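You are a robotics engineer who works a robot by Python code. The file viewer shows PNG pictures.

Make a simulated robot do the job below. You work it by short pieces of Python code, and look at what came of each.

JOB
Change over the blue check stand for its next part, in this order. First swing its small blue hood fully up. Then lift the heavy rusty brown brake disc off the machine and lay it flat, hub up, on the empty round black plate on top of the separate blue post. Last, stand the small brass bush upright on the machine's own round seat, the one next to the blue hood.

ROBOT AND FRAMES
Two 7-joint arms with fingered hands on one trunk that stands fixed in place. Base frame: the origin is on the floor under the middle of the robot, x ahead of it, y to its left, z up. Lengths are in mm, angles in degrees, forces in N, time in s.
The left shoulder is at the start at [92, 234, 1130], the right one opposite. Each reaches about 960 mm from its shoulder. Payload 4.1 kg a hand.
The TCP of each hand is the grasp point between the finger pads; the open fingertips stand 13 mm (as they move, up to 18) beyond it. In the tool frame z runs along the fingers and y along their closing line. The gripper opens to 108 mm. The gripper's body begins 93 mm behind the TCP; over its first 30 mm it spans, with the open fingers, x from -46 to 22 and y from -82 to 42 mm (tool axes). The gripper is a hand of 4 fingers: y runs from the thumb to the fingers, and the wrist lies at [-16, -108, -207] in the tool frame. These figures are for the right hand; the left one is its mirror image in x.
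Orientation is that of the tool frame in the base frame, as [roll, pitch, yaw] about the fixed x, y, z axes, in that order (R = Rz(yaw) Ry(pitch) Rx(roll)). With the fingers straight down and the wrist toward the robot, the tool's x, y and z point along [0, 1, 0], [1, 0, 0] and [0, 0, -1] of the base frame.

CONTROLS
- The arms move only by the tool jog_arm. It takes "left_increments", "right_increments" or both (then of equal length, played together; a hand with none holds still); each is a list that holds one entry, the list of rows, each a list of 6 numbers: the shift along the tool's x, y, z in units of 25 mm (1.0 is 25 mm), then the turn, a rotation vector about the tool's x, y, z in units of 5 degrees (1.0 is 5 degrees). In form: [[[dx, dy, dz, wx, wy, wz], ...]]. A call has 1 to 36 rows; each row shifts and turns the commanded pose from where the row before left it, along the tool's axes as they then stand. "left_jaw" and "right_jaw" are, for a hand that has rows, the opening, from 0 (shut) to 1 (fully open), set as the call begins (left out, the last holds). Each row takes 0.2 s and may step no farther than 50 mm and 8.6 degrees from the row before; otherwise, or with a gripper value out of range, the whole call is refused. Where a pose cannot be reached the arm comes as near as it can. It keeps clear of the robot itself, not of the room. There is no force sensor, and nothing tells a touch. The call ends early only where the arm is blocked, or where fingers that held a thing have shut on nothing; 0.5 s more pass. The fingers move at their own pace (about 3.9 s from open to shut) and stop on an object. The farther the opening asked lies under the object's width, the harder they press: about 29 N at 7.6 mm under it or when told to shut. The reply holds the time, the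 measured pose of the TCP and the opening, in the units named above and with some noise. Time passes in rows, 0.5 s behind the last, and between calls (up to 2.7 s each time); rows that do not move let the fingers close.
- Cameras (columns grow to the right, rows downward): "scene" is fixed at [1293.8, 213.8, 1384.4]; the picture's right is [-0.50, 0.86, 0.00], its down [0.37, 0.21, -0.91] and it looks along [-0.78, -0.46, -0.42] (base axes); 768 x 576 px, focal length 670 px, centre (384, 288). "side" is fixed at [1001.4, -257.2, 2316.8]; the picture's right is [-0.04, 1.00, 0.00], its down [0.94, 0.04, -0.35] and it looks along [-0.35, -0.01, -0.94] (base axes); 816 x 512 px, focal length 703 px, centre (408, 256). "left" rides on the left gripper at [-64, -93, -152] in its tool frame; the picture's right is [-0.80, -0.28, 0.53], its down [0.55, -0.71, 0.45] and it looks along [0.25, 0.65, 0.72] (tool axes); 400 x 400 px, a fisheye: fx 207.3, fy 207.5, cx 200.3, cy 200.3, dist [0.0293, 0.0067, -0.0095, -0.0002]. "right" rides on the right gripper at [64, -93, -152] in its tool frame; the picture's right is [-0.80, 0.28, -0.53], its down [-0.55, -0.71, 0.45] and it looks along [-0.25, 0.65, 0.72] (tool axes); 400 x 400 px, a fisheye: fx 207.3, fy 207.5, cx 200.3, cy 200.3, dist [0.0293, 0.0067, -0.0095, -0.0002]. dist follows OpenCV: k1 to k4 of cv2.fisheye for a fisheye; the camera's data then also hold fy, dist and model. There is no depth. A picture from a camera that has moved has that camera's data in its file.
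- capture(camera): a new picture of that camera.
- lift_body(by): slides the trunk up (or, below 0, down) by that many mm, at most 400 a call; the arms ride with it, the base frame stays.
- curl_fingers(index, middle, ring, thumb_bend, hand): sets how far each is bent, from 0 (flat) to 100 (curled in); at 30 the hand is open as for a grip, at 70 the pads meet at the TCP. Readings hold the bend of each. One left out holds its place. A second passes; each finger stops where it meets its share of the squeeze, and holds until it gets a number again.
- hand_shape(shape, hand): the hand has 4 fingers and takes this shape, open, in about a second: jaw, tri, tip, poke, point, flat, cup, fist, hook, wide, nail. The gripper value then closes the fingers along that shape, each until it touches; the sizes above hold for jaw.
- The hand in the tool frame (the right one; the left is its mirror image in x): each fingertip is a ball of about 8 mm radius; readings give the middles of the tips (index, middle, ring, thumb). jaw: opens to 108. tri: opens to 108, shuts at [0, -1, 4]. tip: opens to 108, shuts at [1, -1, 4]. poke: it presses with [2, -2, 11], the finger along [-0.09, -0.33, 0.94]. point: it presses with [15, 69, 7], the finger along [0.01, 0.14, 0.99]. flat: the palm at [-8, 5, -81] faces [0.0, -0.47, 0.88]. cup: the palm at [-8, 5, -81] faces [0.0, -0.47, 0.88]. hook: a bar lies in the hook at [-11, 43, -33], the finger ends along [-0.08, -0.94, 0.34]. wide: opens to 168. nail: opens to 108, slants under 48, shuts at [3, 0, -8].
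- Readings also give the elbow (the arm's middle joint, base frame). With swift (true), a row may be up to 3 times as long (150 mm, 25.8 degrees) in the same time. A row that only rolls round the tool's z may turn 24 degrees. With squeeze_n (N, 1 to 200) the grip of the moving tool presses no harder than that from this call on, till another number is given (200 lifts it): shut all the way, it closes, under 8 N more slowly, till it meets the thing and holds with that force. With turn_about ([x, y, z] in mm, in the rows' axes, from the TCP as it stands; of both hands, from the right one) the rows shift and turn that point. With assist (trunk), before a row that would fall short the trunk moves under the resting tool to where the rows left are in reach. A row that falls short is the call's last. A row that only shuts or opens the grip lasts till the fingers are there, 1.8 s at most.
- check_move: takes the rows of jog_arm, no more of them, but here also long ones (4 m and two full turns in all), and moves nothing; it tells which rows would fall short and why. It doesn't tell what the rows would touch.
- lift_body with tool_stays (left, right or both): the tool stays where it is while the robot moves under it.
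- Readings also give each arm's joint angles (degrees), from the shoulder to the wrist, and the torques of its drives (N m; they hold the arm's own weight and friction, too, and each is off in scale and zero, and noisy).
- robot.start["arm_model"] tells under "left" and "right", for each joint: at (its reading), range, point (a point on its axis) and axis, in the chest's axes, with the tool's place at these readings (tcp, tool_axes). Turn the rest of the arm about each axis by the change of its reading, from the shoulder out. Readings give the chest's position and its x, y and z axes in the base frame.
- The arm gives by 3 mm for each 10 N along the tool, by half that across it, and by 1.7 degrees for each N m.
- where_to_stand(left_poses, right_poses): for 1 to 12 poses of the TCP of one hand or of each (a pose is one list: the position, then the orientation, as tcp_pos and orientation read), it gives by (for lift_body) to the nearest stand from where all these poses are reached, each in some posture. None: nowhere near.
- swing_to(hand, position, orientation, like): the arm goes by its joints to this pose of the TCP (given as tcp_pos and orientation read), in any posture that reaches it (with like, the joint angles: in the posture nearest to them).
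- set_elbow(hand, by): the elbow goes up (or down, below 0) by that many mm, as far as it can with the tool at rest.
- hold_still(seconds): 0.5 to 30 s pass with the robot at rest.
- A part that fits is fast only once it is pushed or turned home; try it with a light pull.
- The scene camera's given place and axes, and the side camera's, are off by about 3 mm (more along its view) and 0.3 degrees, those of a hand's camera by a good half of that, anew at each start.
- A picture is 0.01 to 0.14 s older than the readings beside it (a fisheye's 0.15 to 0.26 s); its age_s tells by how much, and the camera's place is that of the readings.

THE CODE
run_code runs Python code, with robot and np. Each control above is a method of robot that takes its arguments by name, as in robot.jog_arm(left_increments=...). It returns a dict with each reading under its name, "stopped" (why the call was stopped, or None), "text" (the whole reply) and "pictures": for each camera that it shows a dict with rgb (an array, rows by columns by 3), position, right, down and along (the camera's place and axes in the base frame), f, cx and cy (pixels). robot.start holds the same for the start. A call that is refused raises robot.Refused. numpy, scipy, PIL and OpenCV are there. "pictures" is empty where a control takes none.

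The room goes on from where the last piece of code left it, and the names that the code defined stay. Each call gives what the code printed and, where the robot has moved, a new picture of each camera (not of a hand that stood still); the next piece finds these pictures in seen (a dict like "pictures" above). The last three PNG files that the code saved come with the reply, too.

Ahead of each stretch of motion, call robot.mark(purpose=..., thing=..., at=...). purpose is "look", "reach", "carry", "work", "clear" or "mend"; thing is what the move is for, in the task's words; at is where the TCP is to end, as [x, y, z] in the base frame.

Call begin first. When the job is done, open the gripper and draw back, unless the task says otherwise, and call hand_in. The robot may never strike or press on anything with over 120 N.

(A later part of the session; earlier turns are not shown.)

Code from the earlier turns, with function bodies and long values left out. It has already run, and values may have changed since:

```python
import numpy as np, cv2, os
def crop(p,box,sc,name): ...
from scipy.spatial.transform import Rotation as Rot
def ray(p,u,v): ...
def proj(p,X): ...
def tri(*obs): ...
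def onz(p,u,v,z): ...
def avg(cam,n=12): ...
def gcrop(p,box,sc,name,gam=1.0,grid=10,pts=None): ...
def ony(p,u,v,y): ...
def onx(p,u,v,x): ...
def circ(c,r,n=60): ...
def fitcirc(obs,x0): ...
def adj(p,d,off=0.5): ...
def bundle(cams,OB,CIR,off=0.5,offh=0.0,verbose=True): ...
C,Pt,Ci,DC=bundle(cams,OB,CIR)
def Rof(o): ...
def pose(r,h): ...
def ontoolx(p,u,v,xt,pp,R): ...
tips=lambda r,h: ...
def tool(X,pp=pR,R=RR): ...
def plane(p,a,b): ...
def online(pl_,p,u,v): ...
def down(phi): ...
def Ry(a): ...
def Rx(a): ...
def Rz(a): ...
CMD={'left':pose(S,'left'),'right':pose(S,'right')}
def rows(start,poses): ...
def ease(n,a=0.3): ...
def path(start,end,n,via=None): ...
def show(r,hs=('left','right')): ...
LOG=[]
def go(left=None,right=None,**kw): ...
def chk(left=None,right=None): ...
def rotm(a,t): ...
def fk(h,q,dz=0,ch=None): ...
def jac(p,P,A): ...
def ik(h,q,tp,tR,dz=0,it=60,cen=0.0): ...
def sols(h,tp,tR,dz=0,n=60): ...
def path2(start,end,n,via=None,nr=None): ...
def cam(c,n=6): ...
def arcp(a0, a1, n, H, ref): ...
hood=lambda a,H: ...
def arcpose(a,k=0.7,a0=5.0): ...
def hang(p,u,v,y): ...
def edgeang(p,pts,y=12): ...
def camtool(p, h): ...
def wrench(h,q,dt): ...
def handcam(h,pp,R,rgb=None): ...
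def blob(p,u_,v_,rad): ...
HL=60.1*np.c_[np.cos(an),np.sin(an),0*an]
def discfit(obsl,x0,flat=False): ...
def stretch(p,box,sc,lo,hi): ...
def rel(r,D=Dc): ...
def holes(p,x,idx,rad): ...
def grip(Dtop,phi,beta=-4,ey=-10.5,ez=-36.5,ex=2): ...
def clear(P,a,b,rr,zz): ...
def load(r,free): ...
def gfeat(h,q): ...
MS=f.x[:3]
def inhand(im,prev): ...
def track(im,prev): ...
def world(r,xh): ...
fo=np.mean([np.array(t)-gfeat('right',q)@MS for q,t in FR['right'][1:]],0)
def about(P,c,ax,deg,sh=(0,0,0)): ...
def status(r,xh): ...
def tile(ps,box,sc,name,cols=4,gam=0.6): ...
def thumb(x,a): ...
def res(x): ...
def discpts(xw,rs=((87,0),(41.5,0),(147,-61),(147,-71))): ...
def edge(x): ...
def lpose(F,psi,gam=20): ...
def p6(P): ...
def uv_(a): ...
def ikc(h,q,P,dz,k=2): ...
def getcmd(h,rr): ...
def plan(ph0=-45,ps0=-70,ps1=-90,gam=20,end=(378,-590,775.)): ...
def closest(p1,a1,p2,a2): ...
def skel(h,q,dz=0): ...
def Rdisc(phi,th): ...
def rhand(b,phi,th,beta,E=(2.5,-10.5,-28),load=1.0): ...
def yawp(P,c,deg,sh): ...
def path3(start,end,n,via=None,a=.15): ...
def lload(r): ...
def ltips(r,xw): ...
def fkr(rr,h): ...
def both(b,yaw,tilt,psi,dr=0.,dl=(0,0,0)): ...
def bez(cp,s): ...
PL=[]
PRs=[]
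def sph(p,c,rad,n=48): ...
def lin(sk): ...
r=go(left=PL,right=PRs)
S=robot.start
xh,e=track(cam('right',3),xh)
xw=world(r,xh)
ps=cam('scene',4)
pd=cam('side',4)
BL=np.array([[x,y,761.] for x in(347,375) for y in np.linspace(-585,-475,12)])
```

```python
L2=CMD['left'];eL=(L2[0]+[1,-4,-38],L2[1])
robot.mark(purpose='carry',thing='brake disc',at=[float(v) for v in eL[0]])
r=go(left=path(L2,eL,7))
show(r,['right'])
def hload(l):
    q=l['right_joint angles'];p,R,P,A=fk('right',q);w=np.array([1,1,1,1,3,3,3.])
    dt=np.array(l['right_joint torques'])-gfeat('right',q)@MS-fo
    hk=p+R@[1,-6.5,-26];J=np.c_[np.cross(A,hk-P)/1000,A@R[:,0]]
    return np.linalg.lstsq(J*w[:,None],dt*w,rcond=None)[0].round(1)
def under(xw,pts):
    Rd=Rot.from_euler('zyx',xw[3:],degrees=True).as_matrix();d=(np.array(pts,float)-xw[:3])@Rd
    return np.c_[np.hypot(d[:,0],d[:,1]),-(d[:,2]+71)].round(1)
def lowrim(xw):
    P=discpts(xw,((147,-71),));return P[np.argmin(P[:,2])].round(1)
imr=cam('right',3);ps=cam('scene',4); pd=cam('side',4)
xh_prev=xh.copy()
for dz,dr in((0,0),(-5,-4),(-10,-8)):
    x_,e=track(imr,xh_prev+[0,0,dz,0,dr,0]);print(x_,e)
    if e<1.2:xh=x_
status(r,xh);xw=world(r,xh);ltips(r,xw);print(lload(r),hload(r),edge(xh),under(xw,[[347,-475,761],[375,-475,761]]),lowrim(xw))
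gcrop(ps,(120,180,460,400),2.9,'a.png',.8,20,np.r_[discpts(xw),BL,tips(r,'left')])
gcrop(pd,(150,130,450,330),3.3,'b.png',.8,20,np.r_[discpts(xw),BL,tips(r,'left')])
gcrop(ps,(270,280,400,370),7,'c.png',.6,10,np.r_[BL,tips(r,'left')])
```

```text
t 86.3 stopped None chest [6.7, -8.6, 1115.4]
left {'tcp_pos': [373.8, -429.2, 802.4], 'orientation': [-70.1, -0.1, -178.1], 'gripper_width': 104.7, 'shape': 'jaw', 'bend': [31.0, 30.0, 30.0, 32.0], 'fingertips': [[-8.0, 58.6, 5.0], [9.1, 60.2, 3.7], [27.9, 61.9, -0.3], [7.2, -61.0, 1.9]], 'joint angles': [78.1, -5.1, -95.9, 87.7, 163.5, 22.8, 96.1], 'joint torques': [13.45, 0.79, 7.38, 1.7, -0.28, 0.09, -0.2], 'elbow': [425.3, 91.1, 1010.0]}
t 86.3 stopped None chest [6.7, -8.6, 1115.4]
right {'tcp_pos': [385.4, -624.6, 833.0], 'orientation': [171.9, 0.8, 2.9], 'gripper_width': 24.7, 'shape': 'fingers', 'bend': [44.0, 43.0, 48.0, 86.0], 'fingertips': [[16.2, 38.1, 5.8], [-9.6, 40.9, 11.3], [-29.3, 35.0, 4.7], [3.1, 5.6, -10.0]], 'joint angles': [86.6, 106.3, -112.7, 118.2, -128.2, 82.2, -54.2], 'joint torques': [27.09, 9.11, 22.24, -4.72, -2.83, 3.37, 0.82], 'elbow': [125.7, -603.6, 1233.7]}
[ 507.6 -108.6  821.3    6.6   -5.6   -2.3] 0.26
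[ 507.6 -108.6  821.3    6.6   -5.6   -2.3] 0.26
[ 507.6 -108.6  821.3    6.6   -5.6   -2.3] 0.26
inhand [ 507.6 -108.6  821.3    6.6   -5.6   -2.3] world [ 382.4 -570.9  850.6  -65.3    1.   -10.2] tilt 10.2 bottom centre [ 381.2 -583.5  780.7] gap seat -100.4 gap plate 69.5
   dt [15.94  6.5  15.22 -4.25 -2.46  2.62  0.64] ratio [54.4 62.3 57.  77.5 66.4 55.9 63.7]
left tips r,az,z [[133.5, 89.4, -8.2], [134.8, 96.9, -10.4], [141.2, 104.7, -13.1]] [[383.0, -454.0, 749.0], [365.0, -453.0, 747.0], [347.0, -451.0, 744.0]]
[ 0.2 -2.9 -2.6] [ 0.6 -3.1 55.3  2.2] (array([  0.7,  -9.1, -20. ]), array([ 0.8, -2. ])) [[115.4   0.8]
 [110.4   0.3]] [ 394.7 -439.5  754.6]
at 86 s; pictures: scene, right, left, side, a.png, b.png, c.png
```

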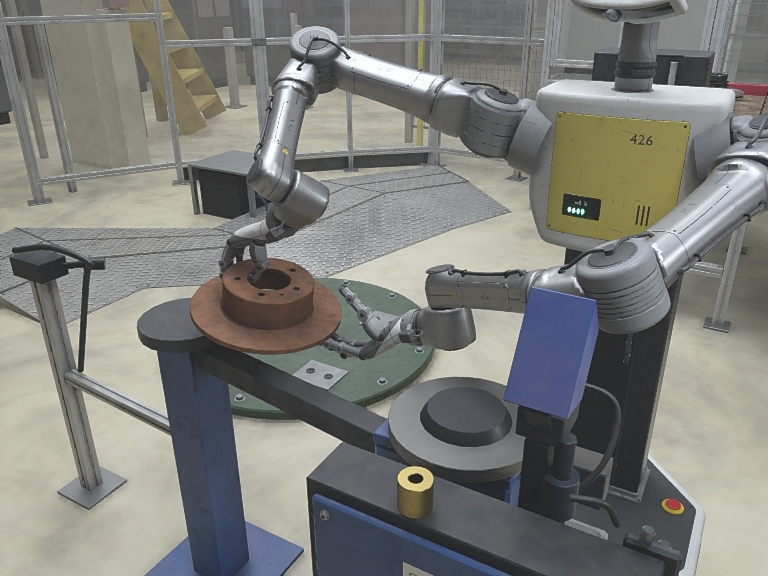

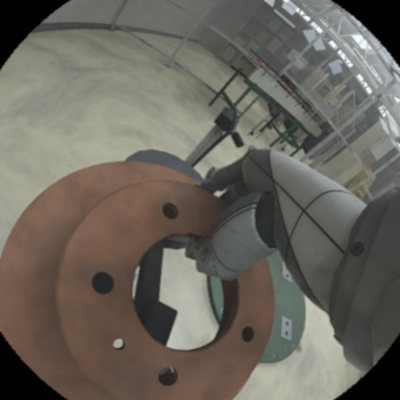

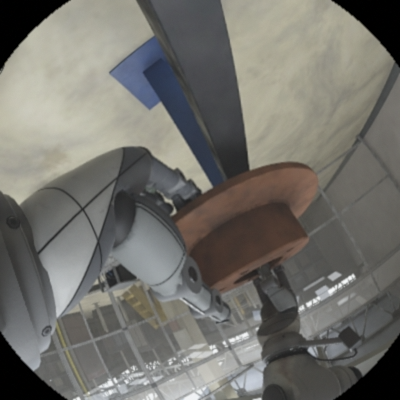

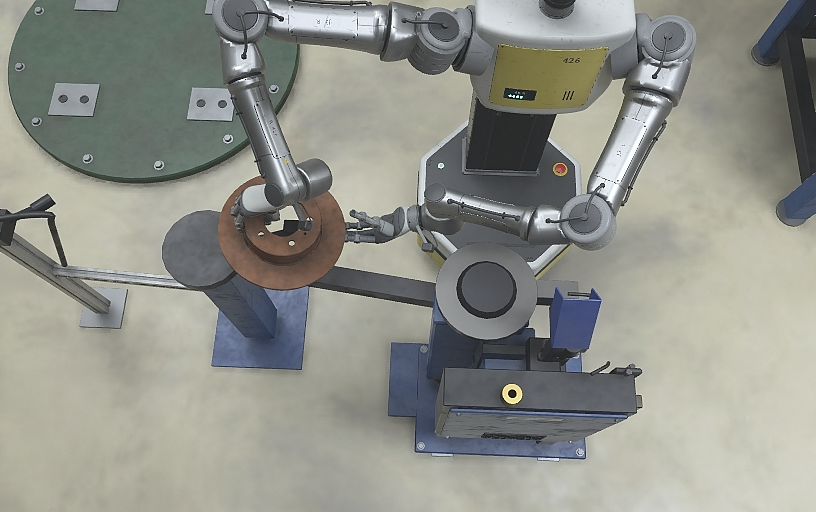

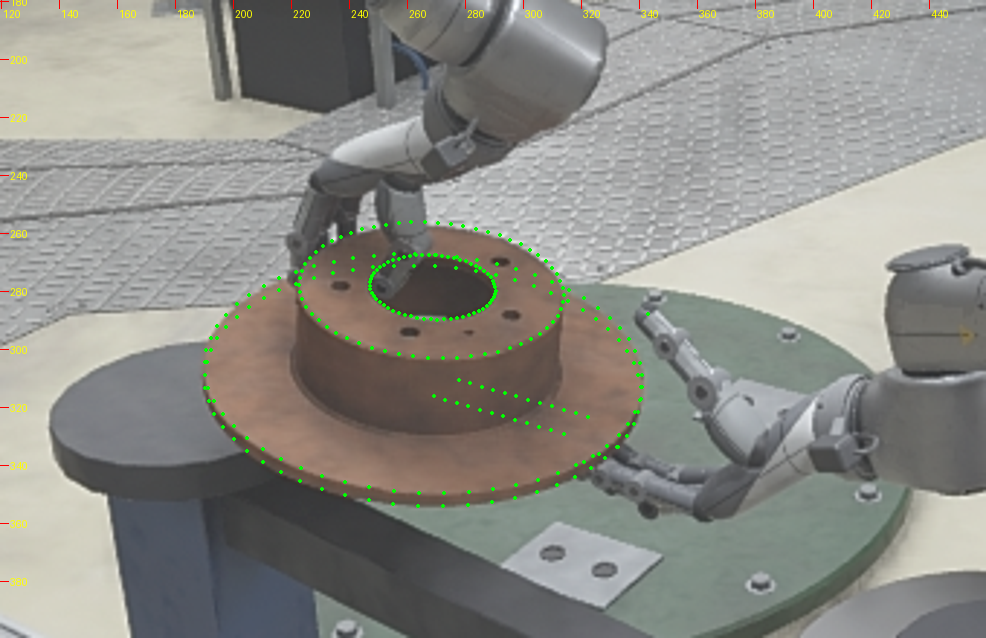

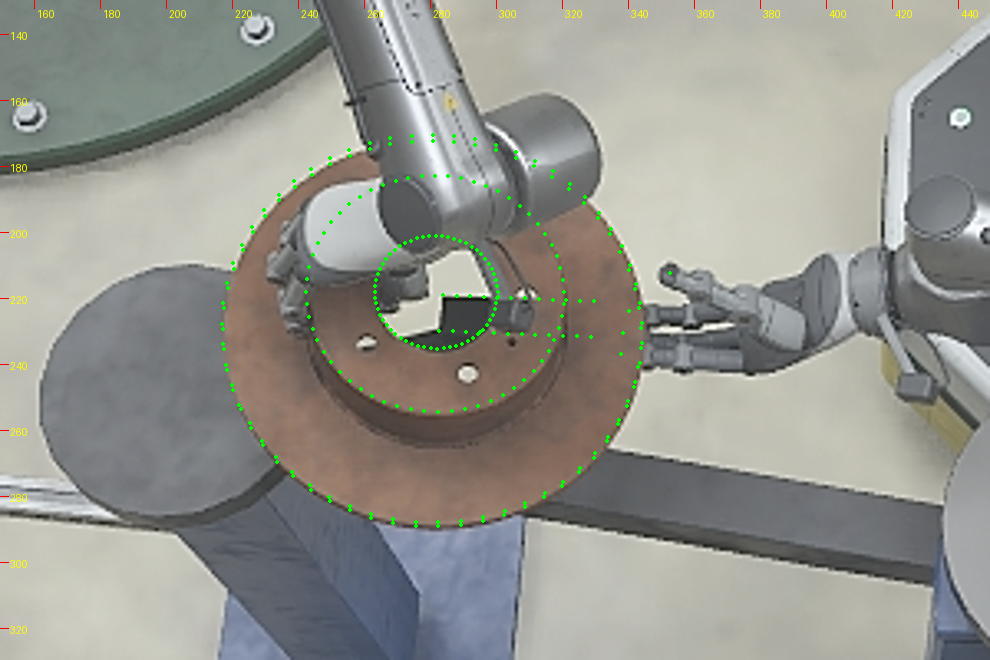

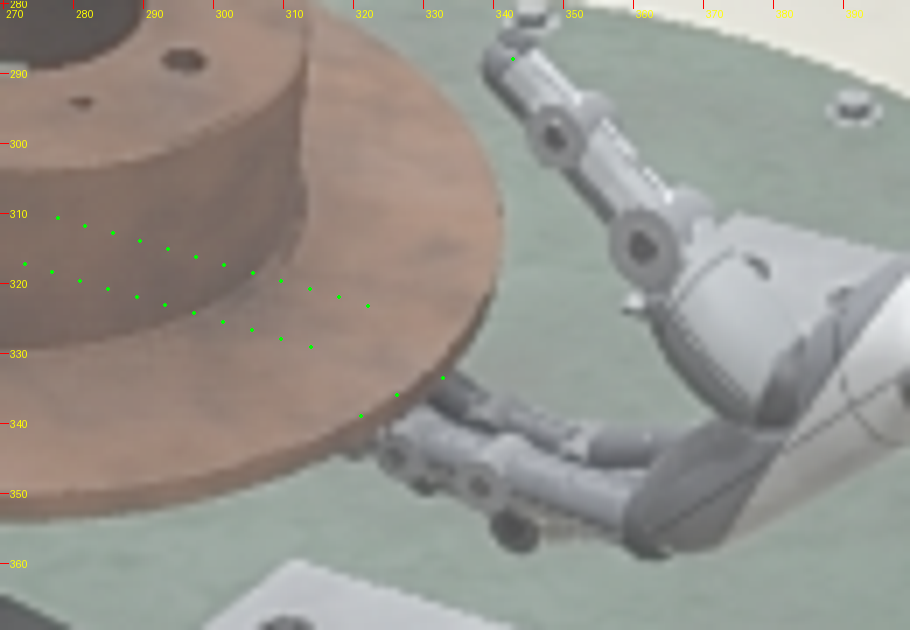

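```python
R2=CMD['right'];L2=CMD['left']
eR=(R2[0]+[24,-117,-20],R2[1]);eL=lpose([352,-350,790],-88)
n=13
PL=path(L2,eL,n,via=[L2[0]+[0,45,-4]]);PRs=path(R2,eR,n,via=[R2[0]+[5,-25,-20]])
c=robot.check_move(left_increments=[rows(L2,PL)],right_increments=[rows(R2,PRs)]);print(c['text'][:200])
def look(r,guess=((0,0),(5,4),(10,8),(-5,-4),(-10,-8))):
    global xh,xw,ps,pd,imr
    imr=cam('right',3);ps=cam('scene',4); pd=cam('side',4)
    best=None
    for dz,dr in guess:
        try:x_,e=track(imr,xh+[0,0,dz,0,dr,0])
        except Exception as ex:continue
        if best is None or e<best[1]:best=(x_,e)
    xh=best[0];print('fit',best[1])
    status(r,xh);xw=world(r,xh);print('load',hload(r),'edge',edge(xh),'block far corners',under(xw,[[347,-585,761],[375,-585,761]]).tolist(),'low rim',lowrim(xw))
    gcrop(ps,(100,200,400,400),3.2,'a.png',.7,20,np.r_[discpts(xw),BL])
    gcrop(pd,(120,140,390,330),3.6,'b.png',.8,20,np.r_[discpts(xw),BL])
if c['text'].startswith('every'):
    robot.mark(purpose='carry',thing='brake disc',at=[float(v) for v in eR[0]])
    r=go(left=PL,right=PRs);look(r)
```

```text
every row is in reach
left fingertips at the last pose, as now bent (base frame): [[369.0, -348.0, 793.0], [352.0, -350.0, 791.0], [333.0, -347.0, 789.0], [353.0, -306.0, 905.0]]
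right fingertips at t
t 89.3 stopped None chest [6.5, -9.7, 1113.9]
left {'tcp_pos': [361.9, -325.7, 847.5], 'orientation': [-70.3, -0.1, -178.0], 'gripper_width': 104.4, 'shape': 'jaw', 'bend': [30.0, 30.0, 30.0, 32.0], 'fingertips': [[-8.2, 61.5, 3.9], [9.1, 60.2, 3.7], [27.9, 61.9, -0.3], [7.2, -61.0, 1.9]], 'joint angles': [84.0, 9.2, -99.3, 112.6, 162.1, 33.9, 100.9], 'joint torques': [13.29, 3.78, 7.32, 1.9, -0.42, 0.15, -0.21], 'elbow': [463.9, 166.2, 1066.2]}
right {'tcp_pos': [408.1, -741.0, 814.1], 'orientation': [173.2, 0.7, 3.2], 'gripper_width': 22.7, 'shape': 'fingers', 'bend': [45.0, 44.0, 48.0, 89.0], 'fingertips': [[16.2, 38.1, 5.8], [-10.0, 39.1, 10.0], [-29.3, 35.0, 4.7], [5.1, 7.8, -13.5]], 'joint angles': [81.2, 106.2, -113.1, 96.9, -124.8, 64.3, -68.9], 'joint torques': [28.11, 14.45, 23.04, -9.6, -3.27, 2.06, 0.95], 'elbow': [123.3, -602.4, 1228.2]}
fit 0.25
inhand [ 510.2 -107.9  827.6    6.     0.2   -1.5] world [ 406.4 -689.6  839.3  -65.8    2.    -3.1] tilt 3.7 bottom centre [ 403.9 -693.4  768.4] gap seat -46.8 gap plate 39.3
   dt [16.62  9.74 15.72 -8.04 -2.81  1.57  0.77] ratio [52.8 61.3 54.9 71.  79.4 74.  74.1]
load [ 0.  -3.5 54.5  1.8] edge (array([  0.7,  -7.1, -21.9]), array([1.5, 3.8])) block far corners [[122.6, 3.6], [112.4, 2.6]] low rim [ 476.9 -566.2  759. ]
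at 89 s; pictures: scene, right, left, side, a.png, b.png
```

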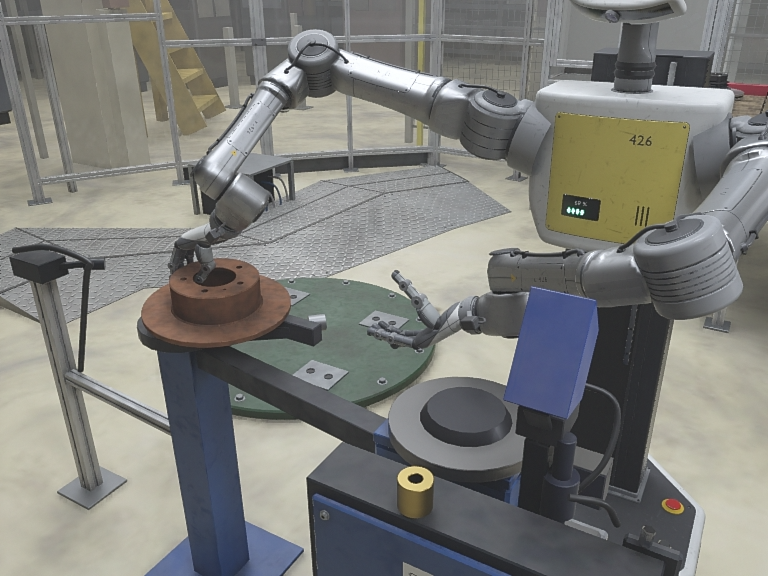

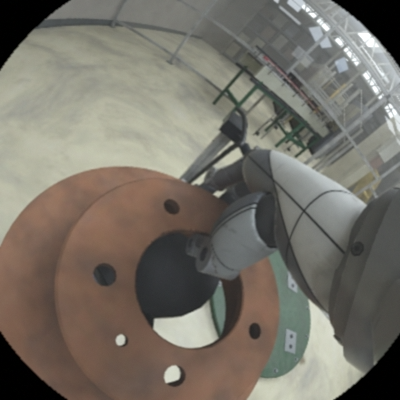

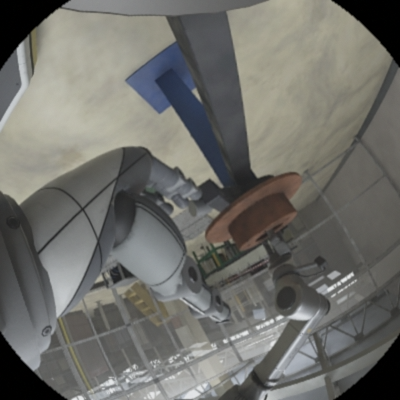

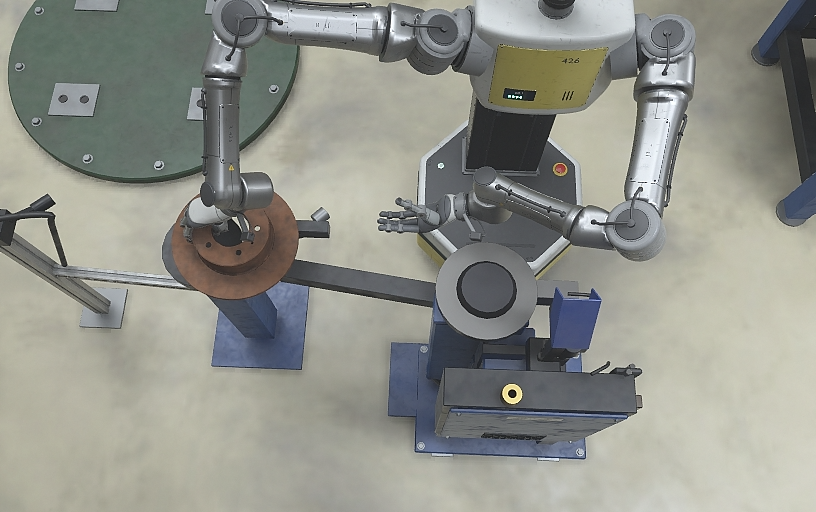

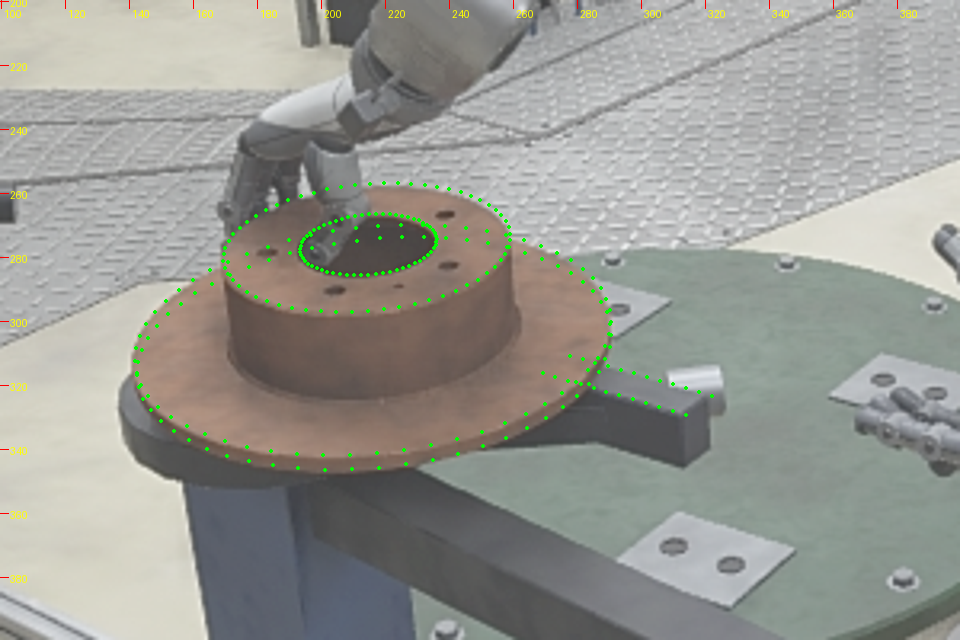

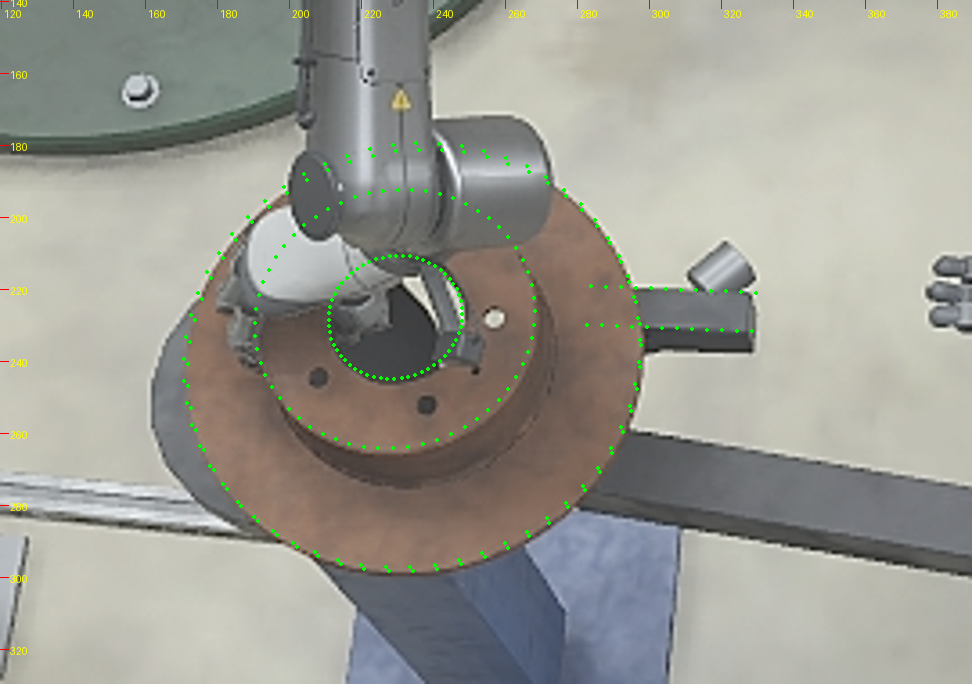

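```python
R2=CMD['right'];L2=CMD['left']
eR=(R2[0]+[9.6,-95,-32],R2[1]);eL=lpose([385,130,820],-62)
n=16
PL=path(L2,eL,n,via=[L2[0]+[-10,220,30]]);PRs=path(R2,eR,n,via=[R2[0]+[4,-40,0],R2[0]+[7,-70,-5]])
c=robot.check_move(left_increments=[rows(L2,PL)],right_increments=[rows(R2,PRs)]);print(c['text'][:400])
ql=np.array(r['left_joint angles'])
for i,l in enumerate(PL):
    ql,e_=ik('left',ql,*l)
    if i%2:print(i,(l[0]+l[1]@[10,62,4]).round(),ql.round(),skel('left',ql)[0][1:5].round().tolist(),round(e_,1))
```

```text
left hand would fall short: row 9, 10, 11, 12, 13, 15 (row 9: joint 4, 5 at its end (1 is at the shoulder); short by 29.0 mm and 2.0 degrees; another posture of the arm reaches the last pose; with assist the robot looks for a place from which the rows are in reach)
left fingertips at the last pose, as now bent (base frame): [[401.0, 139.0, 821.0], [386.0, 131.0, 821.0], [367.0, 125.0, 818.0], [367
1 [ 352. -334.  792.] [ 84.  10. -99. 114. 163.  35. 101.] [[470.0, 203.0, 1078.0], [493.0, 161.0, 1054.0], [321.0, -97.0, 941.0], [332.0, -78.0, 880.0]] 0.0
3 [ 352. -284.  798.] [  83.   17. -101.  122.  162.   40.   99.] [[472.0, 244.0, 1080.0], [496.0, 202.0, 1054.0], [311.0, -49.0, 948.0], [319.0, -30.0, 886.0]] 0.0
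5 [ 354. -205.  806.] [  80.   27. -103.  134.  160.   46.   97.] [[463.0, 315.0, 1082.0], [492.0, 275.0, 1051.0], [297.0, 26.0, 956.0], [301.0, 46.0, 894.0]] 0.0
7 [ 358. -121.  812.] [ 67.  43. -95. 143. 164.  41.  83.] [[406.0, 437.0, 1042.0], [442.0, 403.0, 1009.0], [299.0, 109.0, 962.0], [286.0, 125.0, 900.0]] 0.0
9 [365. -34. 817.] [ 47.  61. -81. 143. 164.  21.  73.] [[288.0, 546.0, 1015.0], [333.0, 529.0, 979.0], [316.0, 202.0, 940.0], [293.0, 210.0, 880.0]] 21.5
11 [375.  53. 819.] [ 28.  75. -63. 143. 164.   6.  72.] [[177.0, 602.0, 1039.0], [225.0, 602.0, 1003.0], [310.0, 290.0, 939.0], [286.0, 295.0, 879.0]] 24.1
13 [382. 111. 820.] [ 13.  83. -48. 143. 164.  -1.  73.] [[112.0, 618.0, 1067.0], [160.0, 628.0, 1033.0], [297.0, 340.0, 950.0], [274.0, 346.0, 889.0]] 16.2
15 [385. 130. 820.] [  8.  85. -41. 143. 164.  -2.  74.] [[93.0, 620.0, 1077.0], [140.0, 634.0, 1044.0], [292.0, 355.0, 955.0], [269.0, 361.0, 895.0]] 12.0
at 89 s; pictures: scene, side
```

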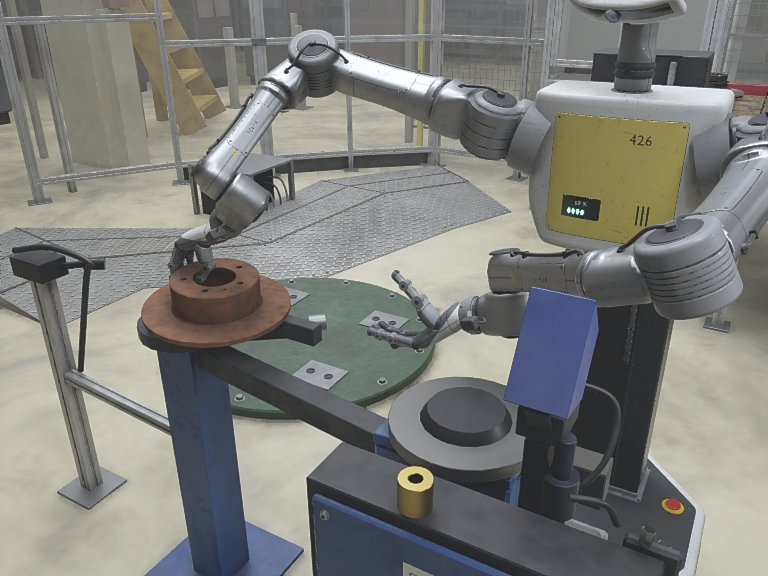

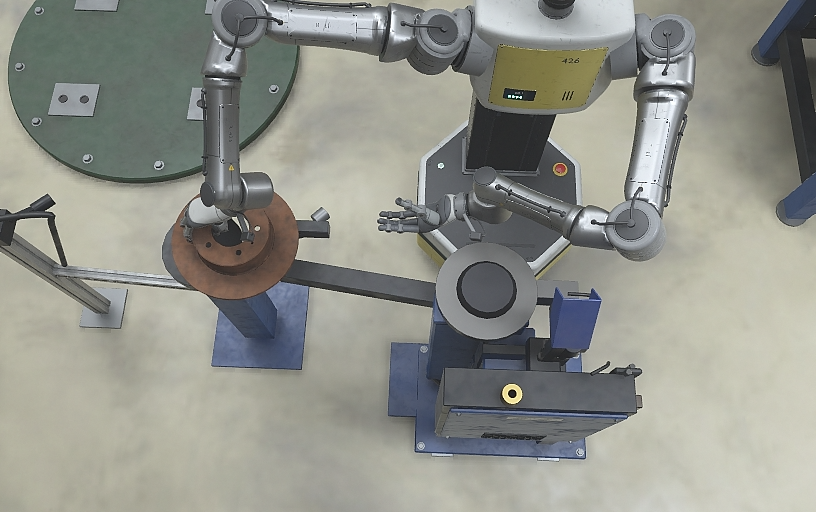

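```python
n=15
PRs=path(R2,eR,n,via=[R2[0]+[4,-40,0],R2[0]+[7,-70,-5]])
c=robot.check_move(right_increments=[rows(R2,PRs+[(eR[0]+[0,-8,-35],eR[1])])]);print(c['text'][:100])
if c['text'].startswith('every'):
    robot.mark(purpose='carry',thing='brake disc',at=[float(v) for v in eR[0]])
    r=go(right=PRs);look(r)
```

```text
every row is in reach
right fingertips at the last pose, as now bent (base frame): [[436.0, -877.0, 
t 92.6 stopped None chest [6.6, -10.1, 1113.5]
right {'tcp_pos': [420.1, -835.1, 780.3], 'orientation': [173.2, 0.4, 3.2], 'gripper_width': 23.3, 'shape': 'fingers', 'bend': [44.0, 43.0, 48.0, 90.0], 'fingertips': [[16.5, 40.1, 6.2], [-9.6, 40.2, 10.6], [-29.3, 35.0, 4.7], [4.8, 7.6, -12.0]], 'joint angles': [78.3, 98.9, -121.5, 74.7, -115.6, 46.7, -78.1], 'joint torques': [29.14, 18.62, 17.3, -16.15, -2.74, 0.87, 0.87], 'elbow': [165.9, -600.2, 1210.3]}
fit 0.31
inhand [ 510.3 -107.6  826.5    5.2   -0.7   -0.8] world [ 418.5 -783.8  804.4  -66.6    0.8   -3.7] tilt 3.8 bottom centre [ 417.5 -788.4  733.6] gap seat -91.9 gap plate -0.5
   dt [ 16.07  12.11  11.13 -13.23  -2.32   0.55   0.69] ratio [49.  59.3 48.4 69.  83.7 88.8 59.5]
load [ 1.3 -8.  49.7  2.1] edge (array([  1.2,  -7. , -21.3]), array([0.6, 3.1])) block far corners [[213.4, -39.5], [205.7, -39.9]] low rim [ 449.6 -645.2  723.9]
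at 93 s; pictures: scene, right, side, a.png, b.png
```

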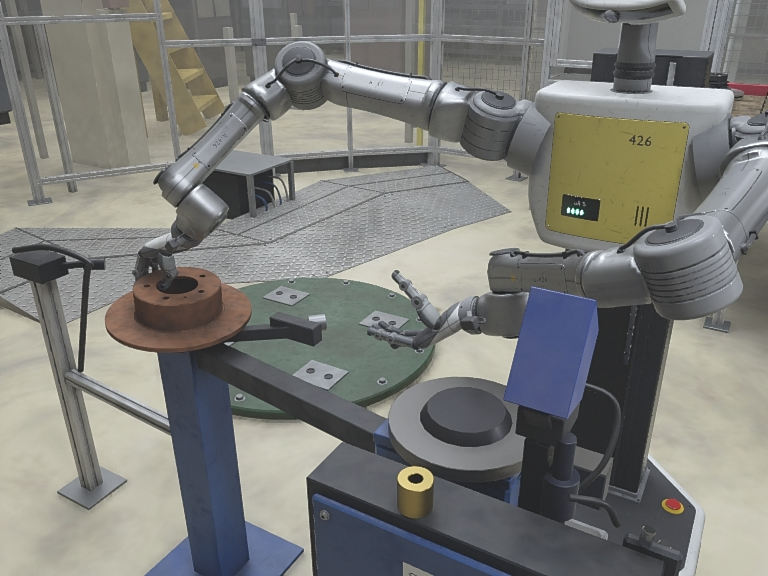

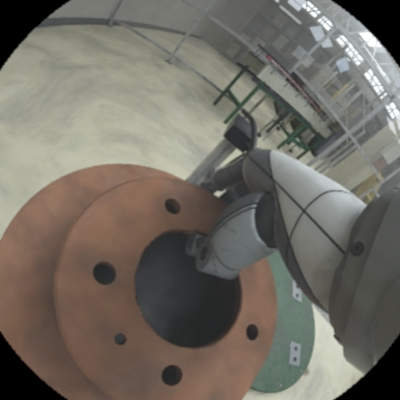

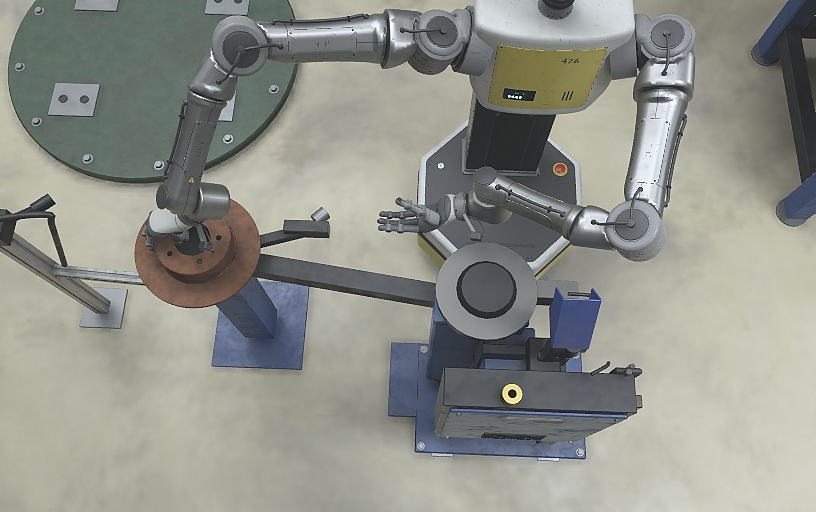

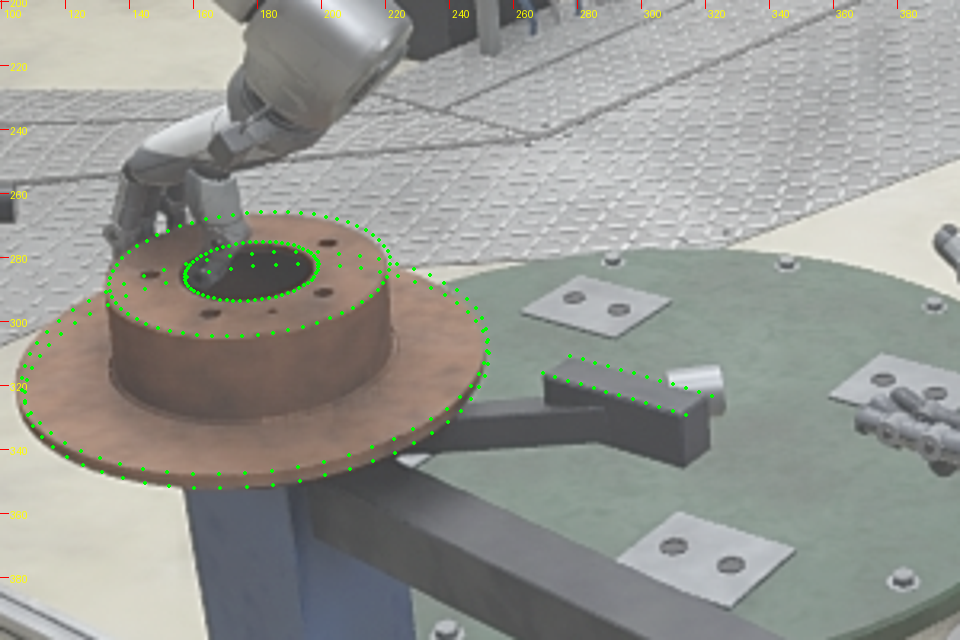

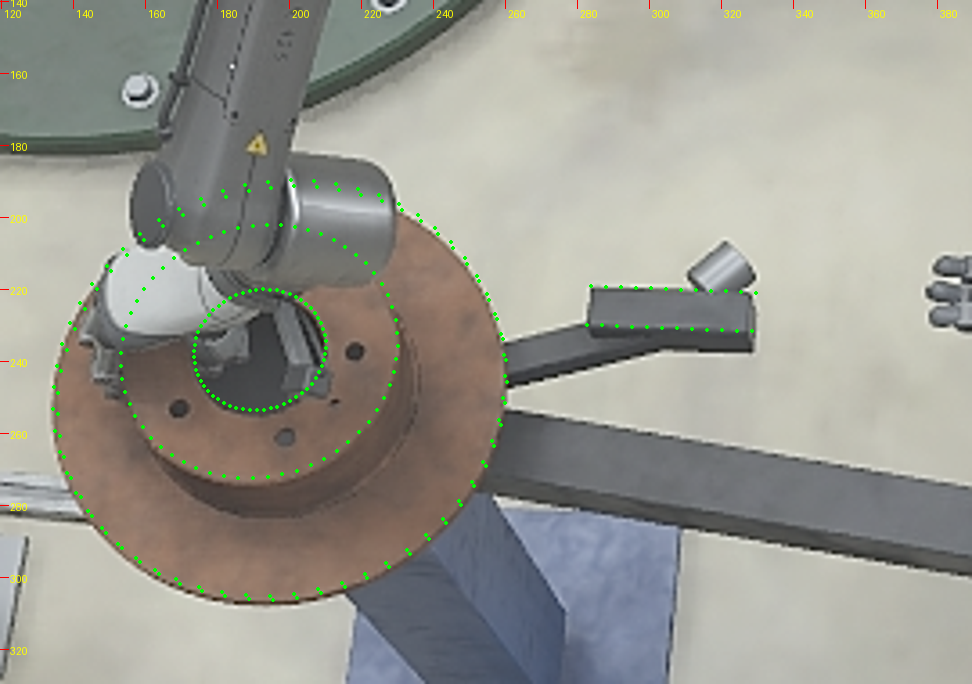

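```python
R2=CMD['right'];print(p6(R2))
eR=(np.array([417.0,-835.0,765.5]),R2[1])
robot.mark(purpose='carry',thing='brake disc',at=[float(v) for v in eR[0]])
r=go(right=path(R2,eR,8));look(r)
```

```text
[417.63452739036046, -830.6661844327743, 798.1463467971104, 174.49999999999997, 0.0, 3.0000000000000044]
t 94.7 stopped None chest [3.6, -3.7, 1113.1]
right {'tcp_pos': [419.8, -838.7, 764.9], 'orientation': [172.2, 0.2, 3.5], 'gripper_width': 21.3, 'shape': 'fingers', 'bend': [44.0, 44.0, 49.0, 97.0], 'fingertips': [[15.7, 41.0, 5.1], [-9.0, 39.8, 10.2], [-29.3, 35.0, 4.7], [7.3, 13.6, -17.2]], 'joint angles': [74.7, 95.9, -121.8, 71.8, -115.7, 43.6, -75.7], 'joint torques': [14.86, 8.3, 6.5, -4.37, 0.53, -0.27, 0.52], 'elbow': [183.8, -600.3, 1199.1]}
code28:6: RuntimeWarning: divide by zero encountered in divide
  bg=np.median(g[(d>rad)&(d<rad+2)]);w=np.clip((bg-g)/bg-0.25,0,.5)*(d<=rad)
code28:6: RuntimeWarning: invalid value encountered in divide
  bg=np.median(g[(d>rad)&(d<rad+2)]);w=np.clip((bg-g)/bg-0.25,0,.5)*(d<=rad)
numpy/_core/fromnumeric.py:3860: RuntimeWarning: Mean of empty slice.
  return _methods._mean(a, axis=axis, dtype=dtype,
numpy/_core/_methods.py:144: RuntimeWarning: invalid value encountered in scalar divide
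  ret = ret.dtype.type(ret / rcount)
fit 0.15
inhand [ 513.6 -107.5  835.1    4.4    3.3    0.8] world [ 419.  -789.5  796.9  -67.1    0.3   -0.4] tilt 0.5 bottom centre [ 418.6 -790.   725.9] gap seat -52.4 gap plate -2.0
   dt [ 1.26  0.32  0.85 -1.27  0.97 -0.63  0.34] ratio [  3.8   1.4   4.1   6.2 -35.2 -68.5  26.7]
load [ 2.7 -5.8  1.5  2.6] edge (array([  0.9,  -4. , -26.6]), array([0.1, 7.4])) block far corners [[217.0, -36.2], [209.4, -36.3]] low rim [ 507.3 -672.8  724.6]
at 95 s; pictures: scene, right, side, a.png, b.png
```

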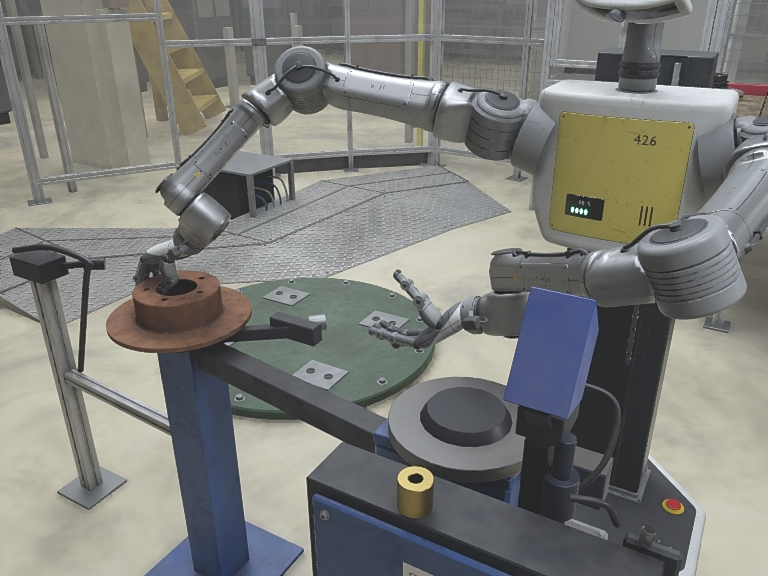

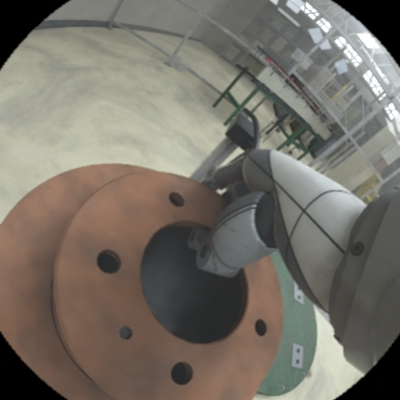

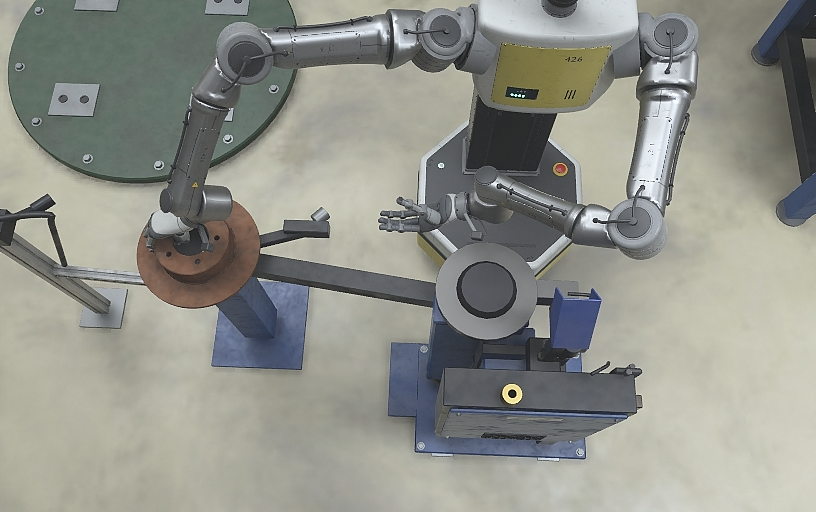

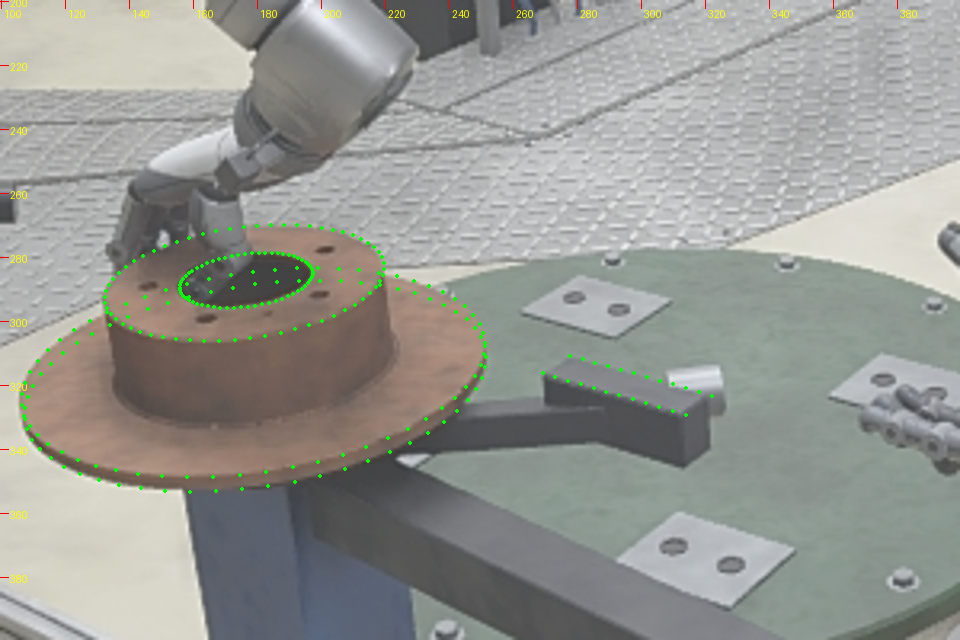

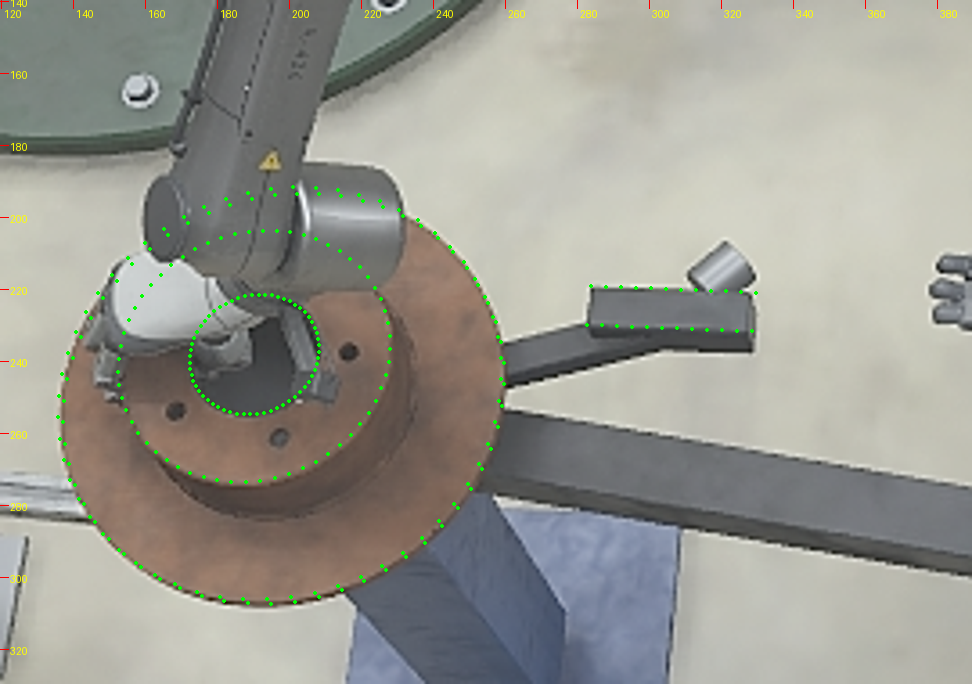

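```python
ps=cam('scene',8); pd=cam('side',8)
print(HL.round(1))
Rd=Rot.from_euler('zyx',xw[3:],degrees=True).as_matrix()
for i in range(len(HL)):print(i,proj(ps,xw[:3]+Rd@HL[i]).round(1),proj(pd,xw[:3]+Rd@HL[i]).round(1))
x=xw.copy()
for _ in range(3):
    ob=holes(ps,x,[0,2,4],4)+holes(pd,x,[0,2,4],4)
    x,e=discfit(ob,x);print(x,e,discfit(ob,x,True))
gcrop(ps,(90,260,270,380),5.5,'a.png',.6,10,np.r_[circ([414.7,-780,727],98.8),discpts(np.r_[x[:4],0,0],((147,-71),))])
p0=adj(S['pictures']['scene'],DC['sc']);p1=adj(S['pictures']['side'],DC['sd'])
gcrop(p0,(90,260,270,380),5.5,'b.png',.6,10,np.r_[circ([414.7,-780,727],98.8),discpts(np.r_[x[:4],0,0],((147,-71),))])
gcrop(p1,(120,170,280,320),5.5,'c.png',.6,10,np.r_[circ([414.7,-780,727],98.8),discpts(np.r_[x[:4],0,0],((147,-71),(80,-71)))])
```

```text
[[ 57.1  18.7   0. ]
 [ 35.4 -48.6  -0. ]
 [-35.2 -48.7  -0. ]
 [-57.2  18.5  -0. ]
 [ -0.1  60.1  -0. ]]
0 [[146.4 289.3]] [[168.  252.9]]
1 [[169.8 276.3]] [[170.2 224.6]]
2 [[201.5 278. ]] [[199.6 214.9]]
3 [[199.8 292.2]] [[216.2 236.8]]
4 [[164.6 299.8]] [[196.8 260.7]]
[ 419.8 -787.4  801.9  -66.8    0.3   -3.1] 2.85 (array([ 419.8, -787.4,  802. ,  -67.1,    0.3,   -3.1]), np.float64(2.81))
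[ 422.  -783.6  810.2  -65.9   -4.6   -7. ] 3.34 (array([ 422. , -783.2,  811.4,  -67.9,   -4.6,   -7. ]), np.float64(4.51))
[ 424.5 -780.6  817.   -65.8   -7.9  -10.7] 4.12 (array([ 424.3, -780. ,  819. ,  -68.6,   -7.9,  -10.7]), np.float64(7.04))
at 95 s; pictures: a.png, b.png, c.png
```

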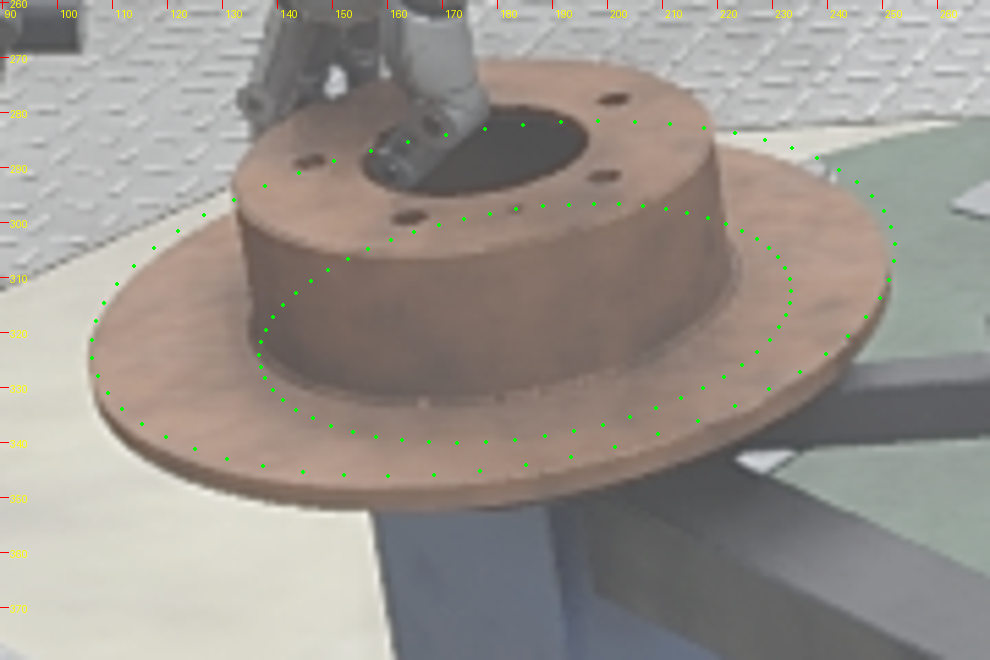

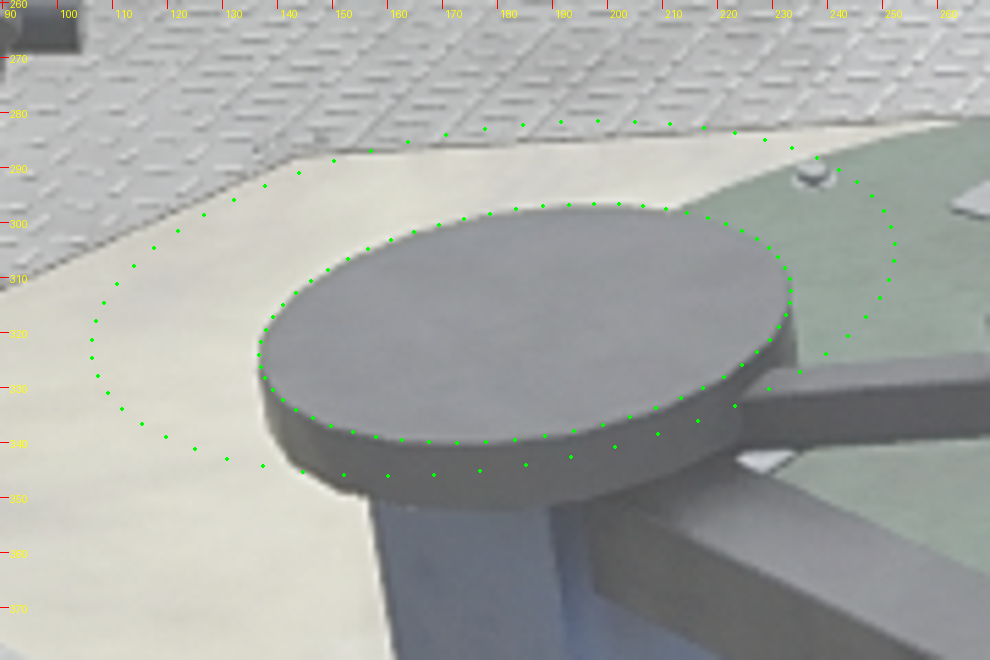

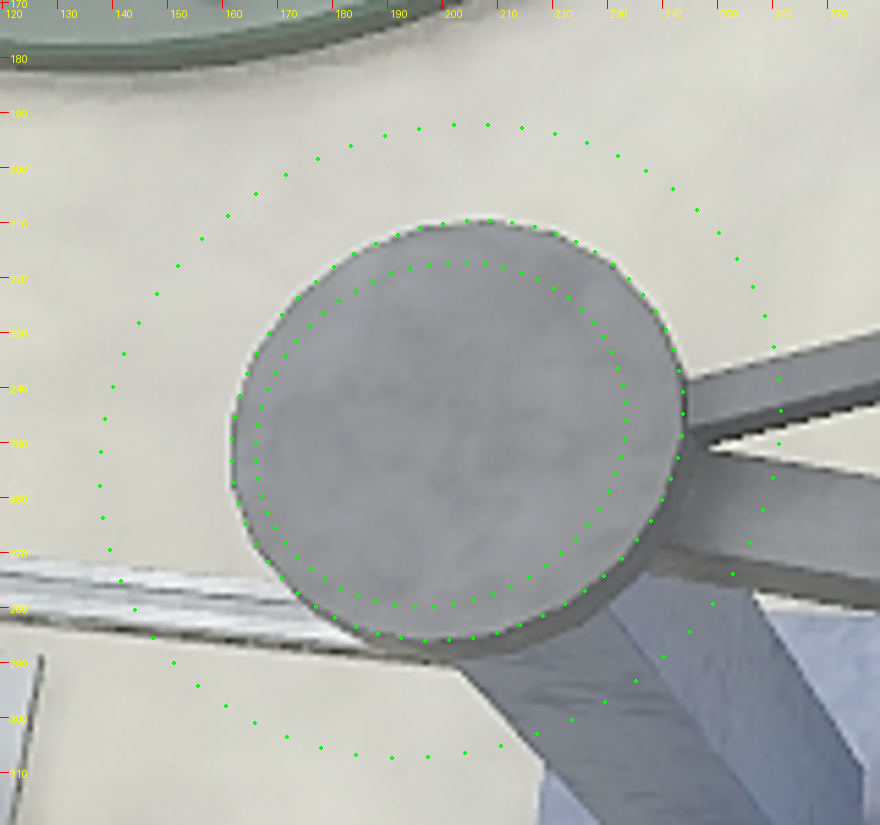

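```python
x=xw.copy()
for _ in range(3):
    ob=holes(ps,x,[0,2,3,4],4)+holes(pd,x,[0,3,4],4)
    x,e=discfit(ob,x);print(x,e)
print(Pt['bushtop'])
BT=np.array(Pt['bushtop'],float)
bp=np.r_[circ(BT,21),circ(BT-[0,0,41],21)]
gcrop(ps,(375,445,455,535),10,'a.png',.7,10,bp)
gcrop(pd,(485,365,540,420),16,'b.png',.7,10,bp)
gcrop(ps,(375,360,545,490),5.5,'c.png',.6,10,np.r_[circ([506,-100,772],119),circ([506,-100,790.5],60),circ([506,-100,772],70)])
```

```text
[ 422.5 -785.9  802.4  -67.7   -1.1   -2.9] 1.05
[ 423.7 -783.6  807.   -67.3   -4.8   -5.4] 2.34
[ 427.4 -780.3  815.9  -66.6  -10.3  -11.2] 2.51
[757.77906471 -56.07357776 862.56009579]
at 95 s; pictures: a.png, b.png, c.png
```

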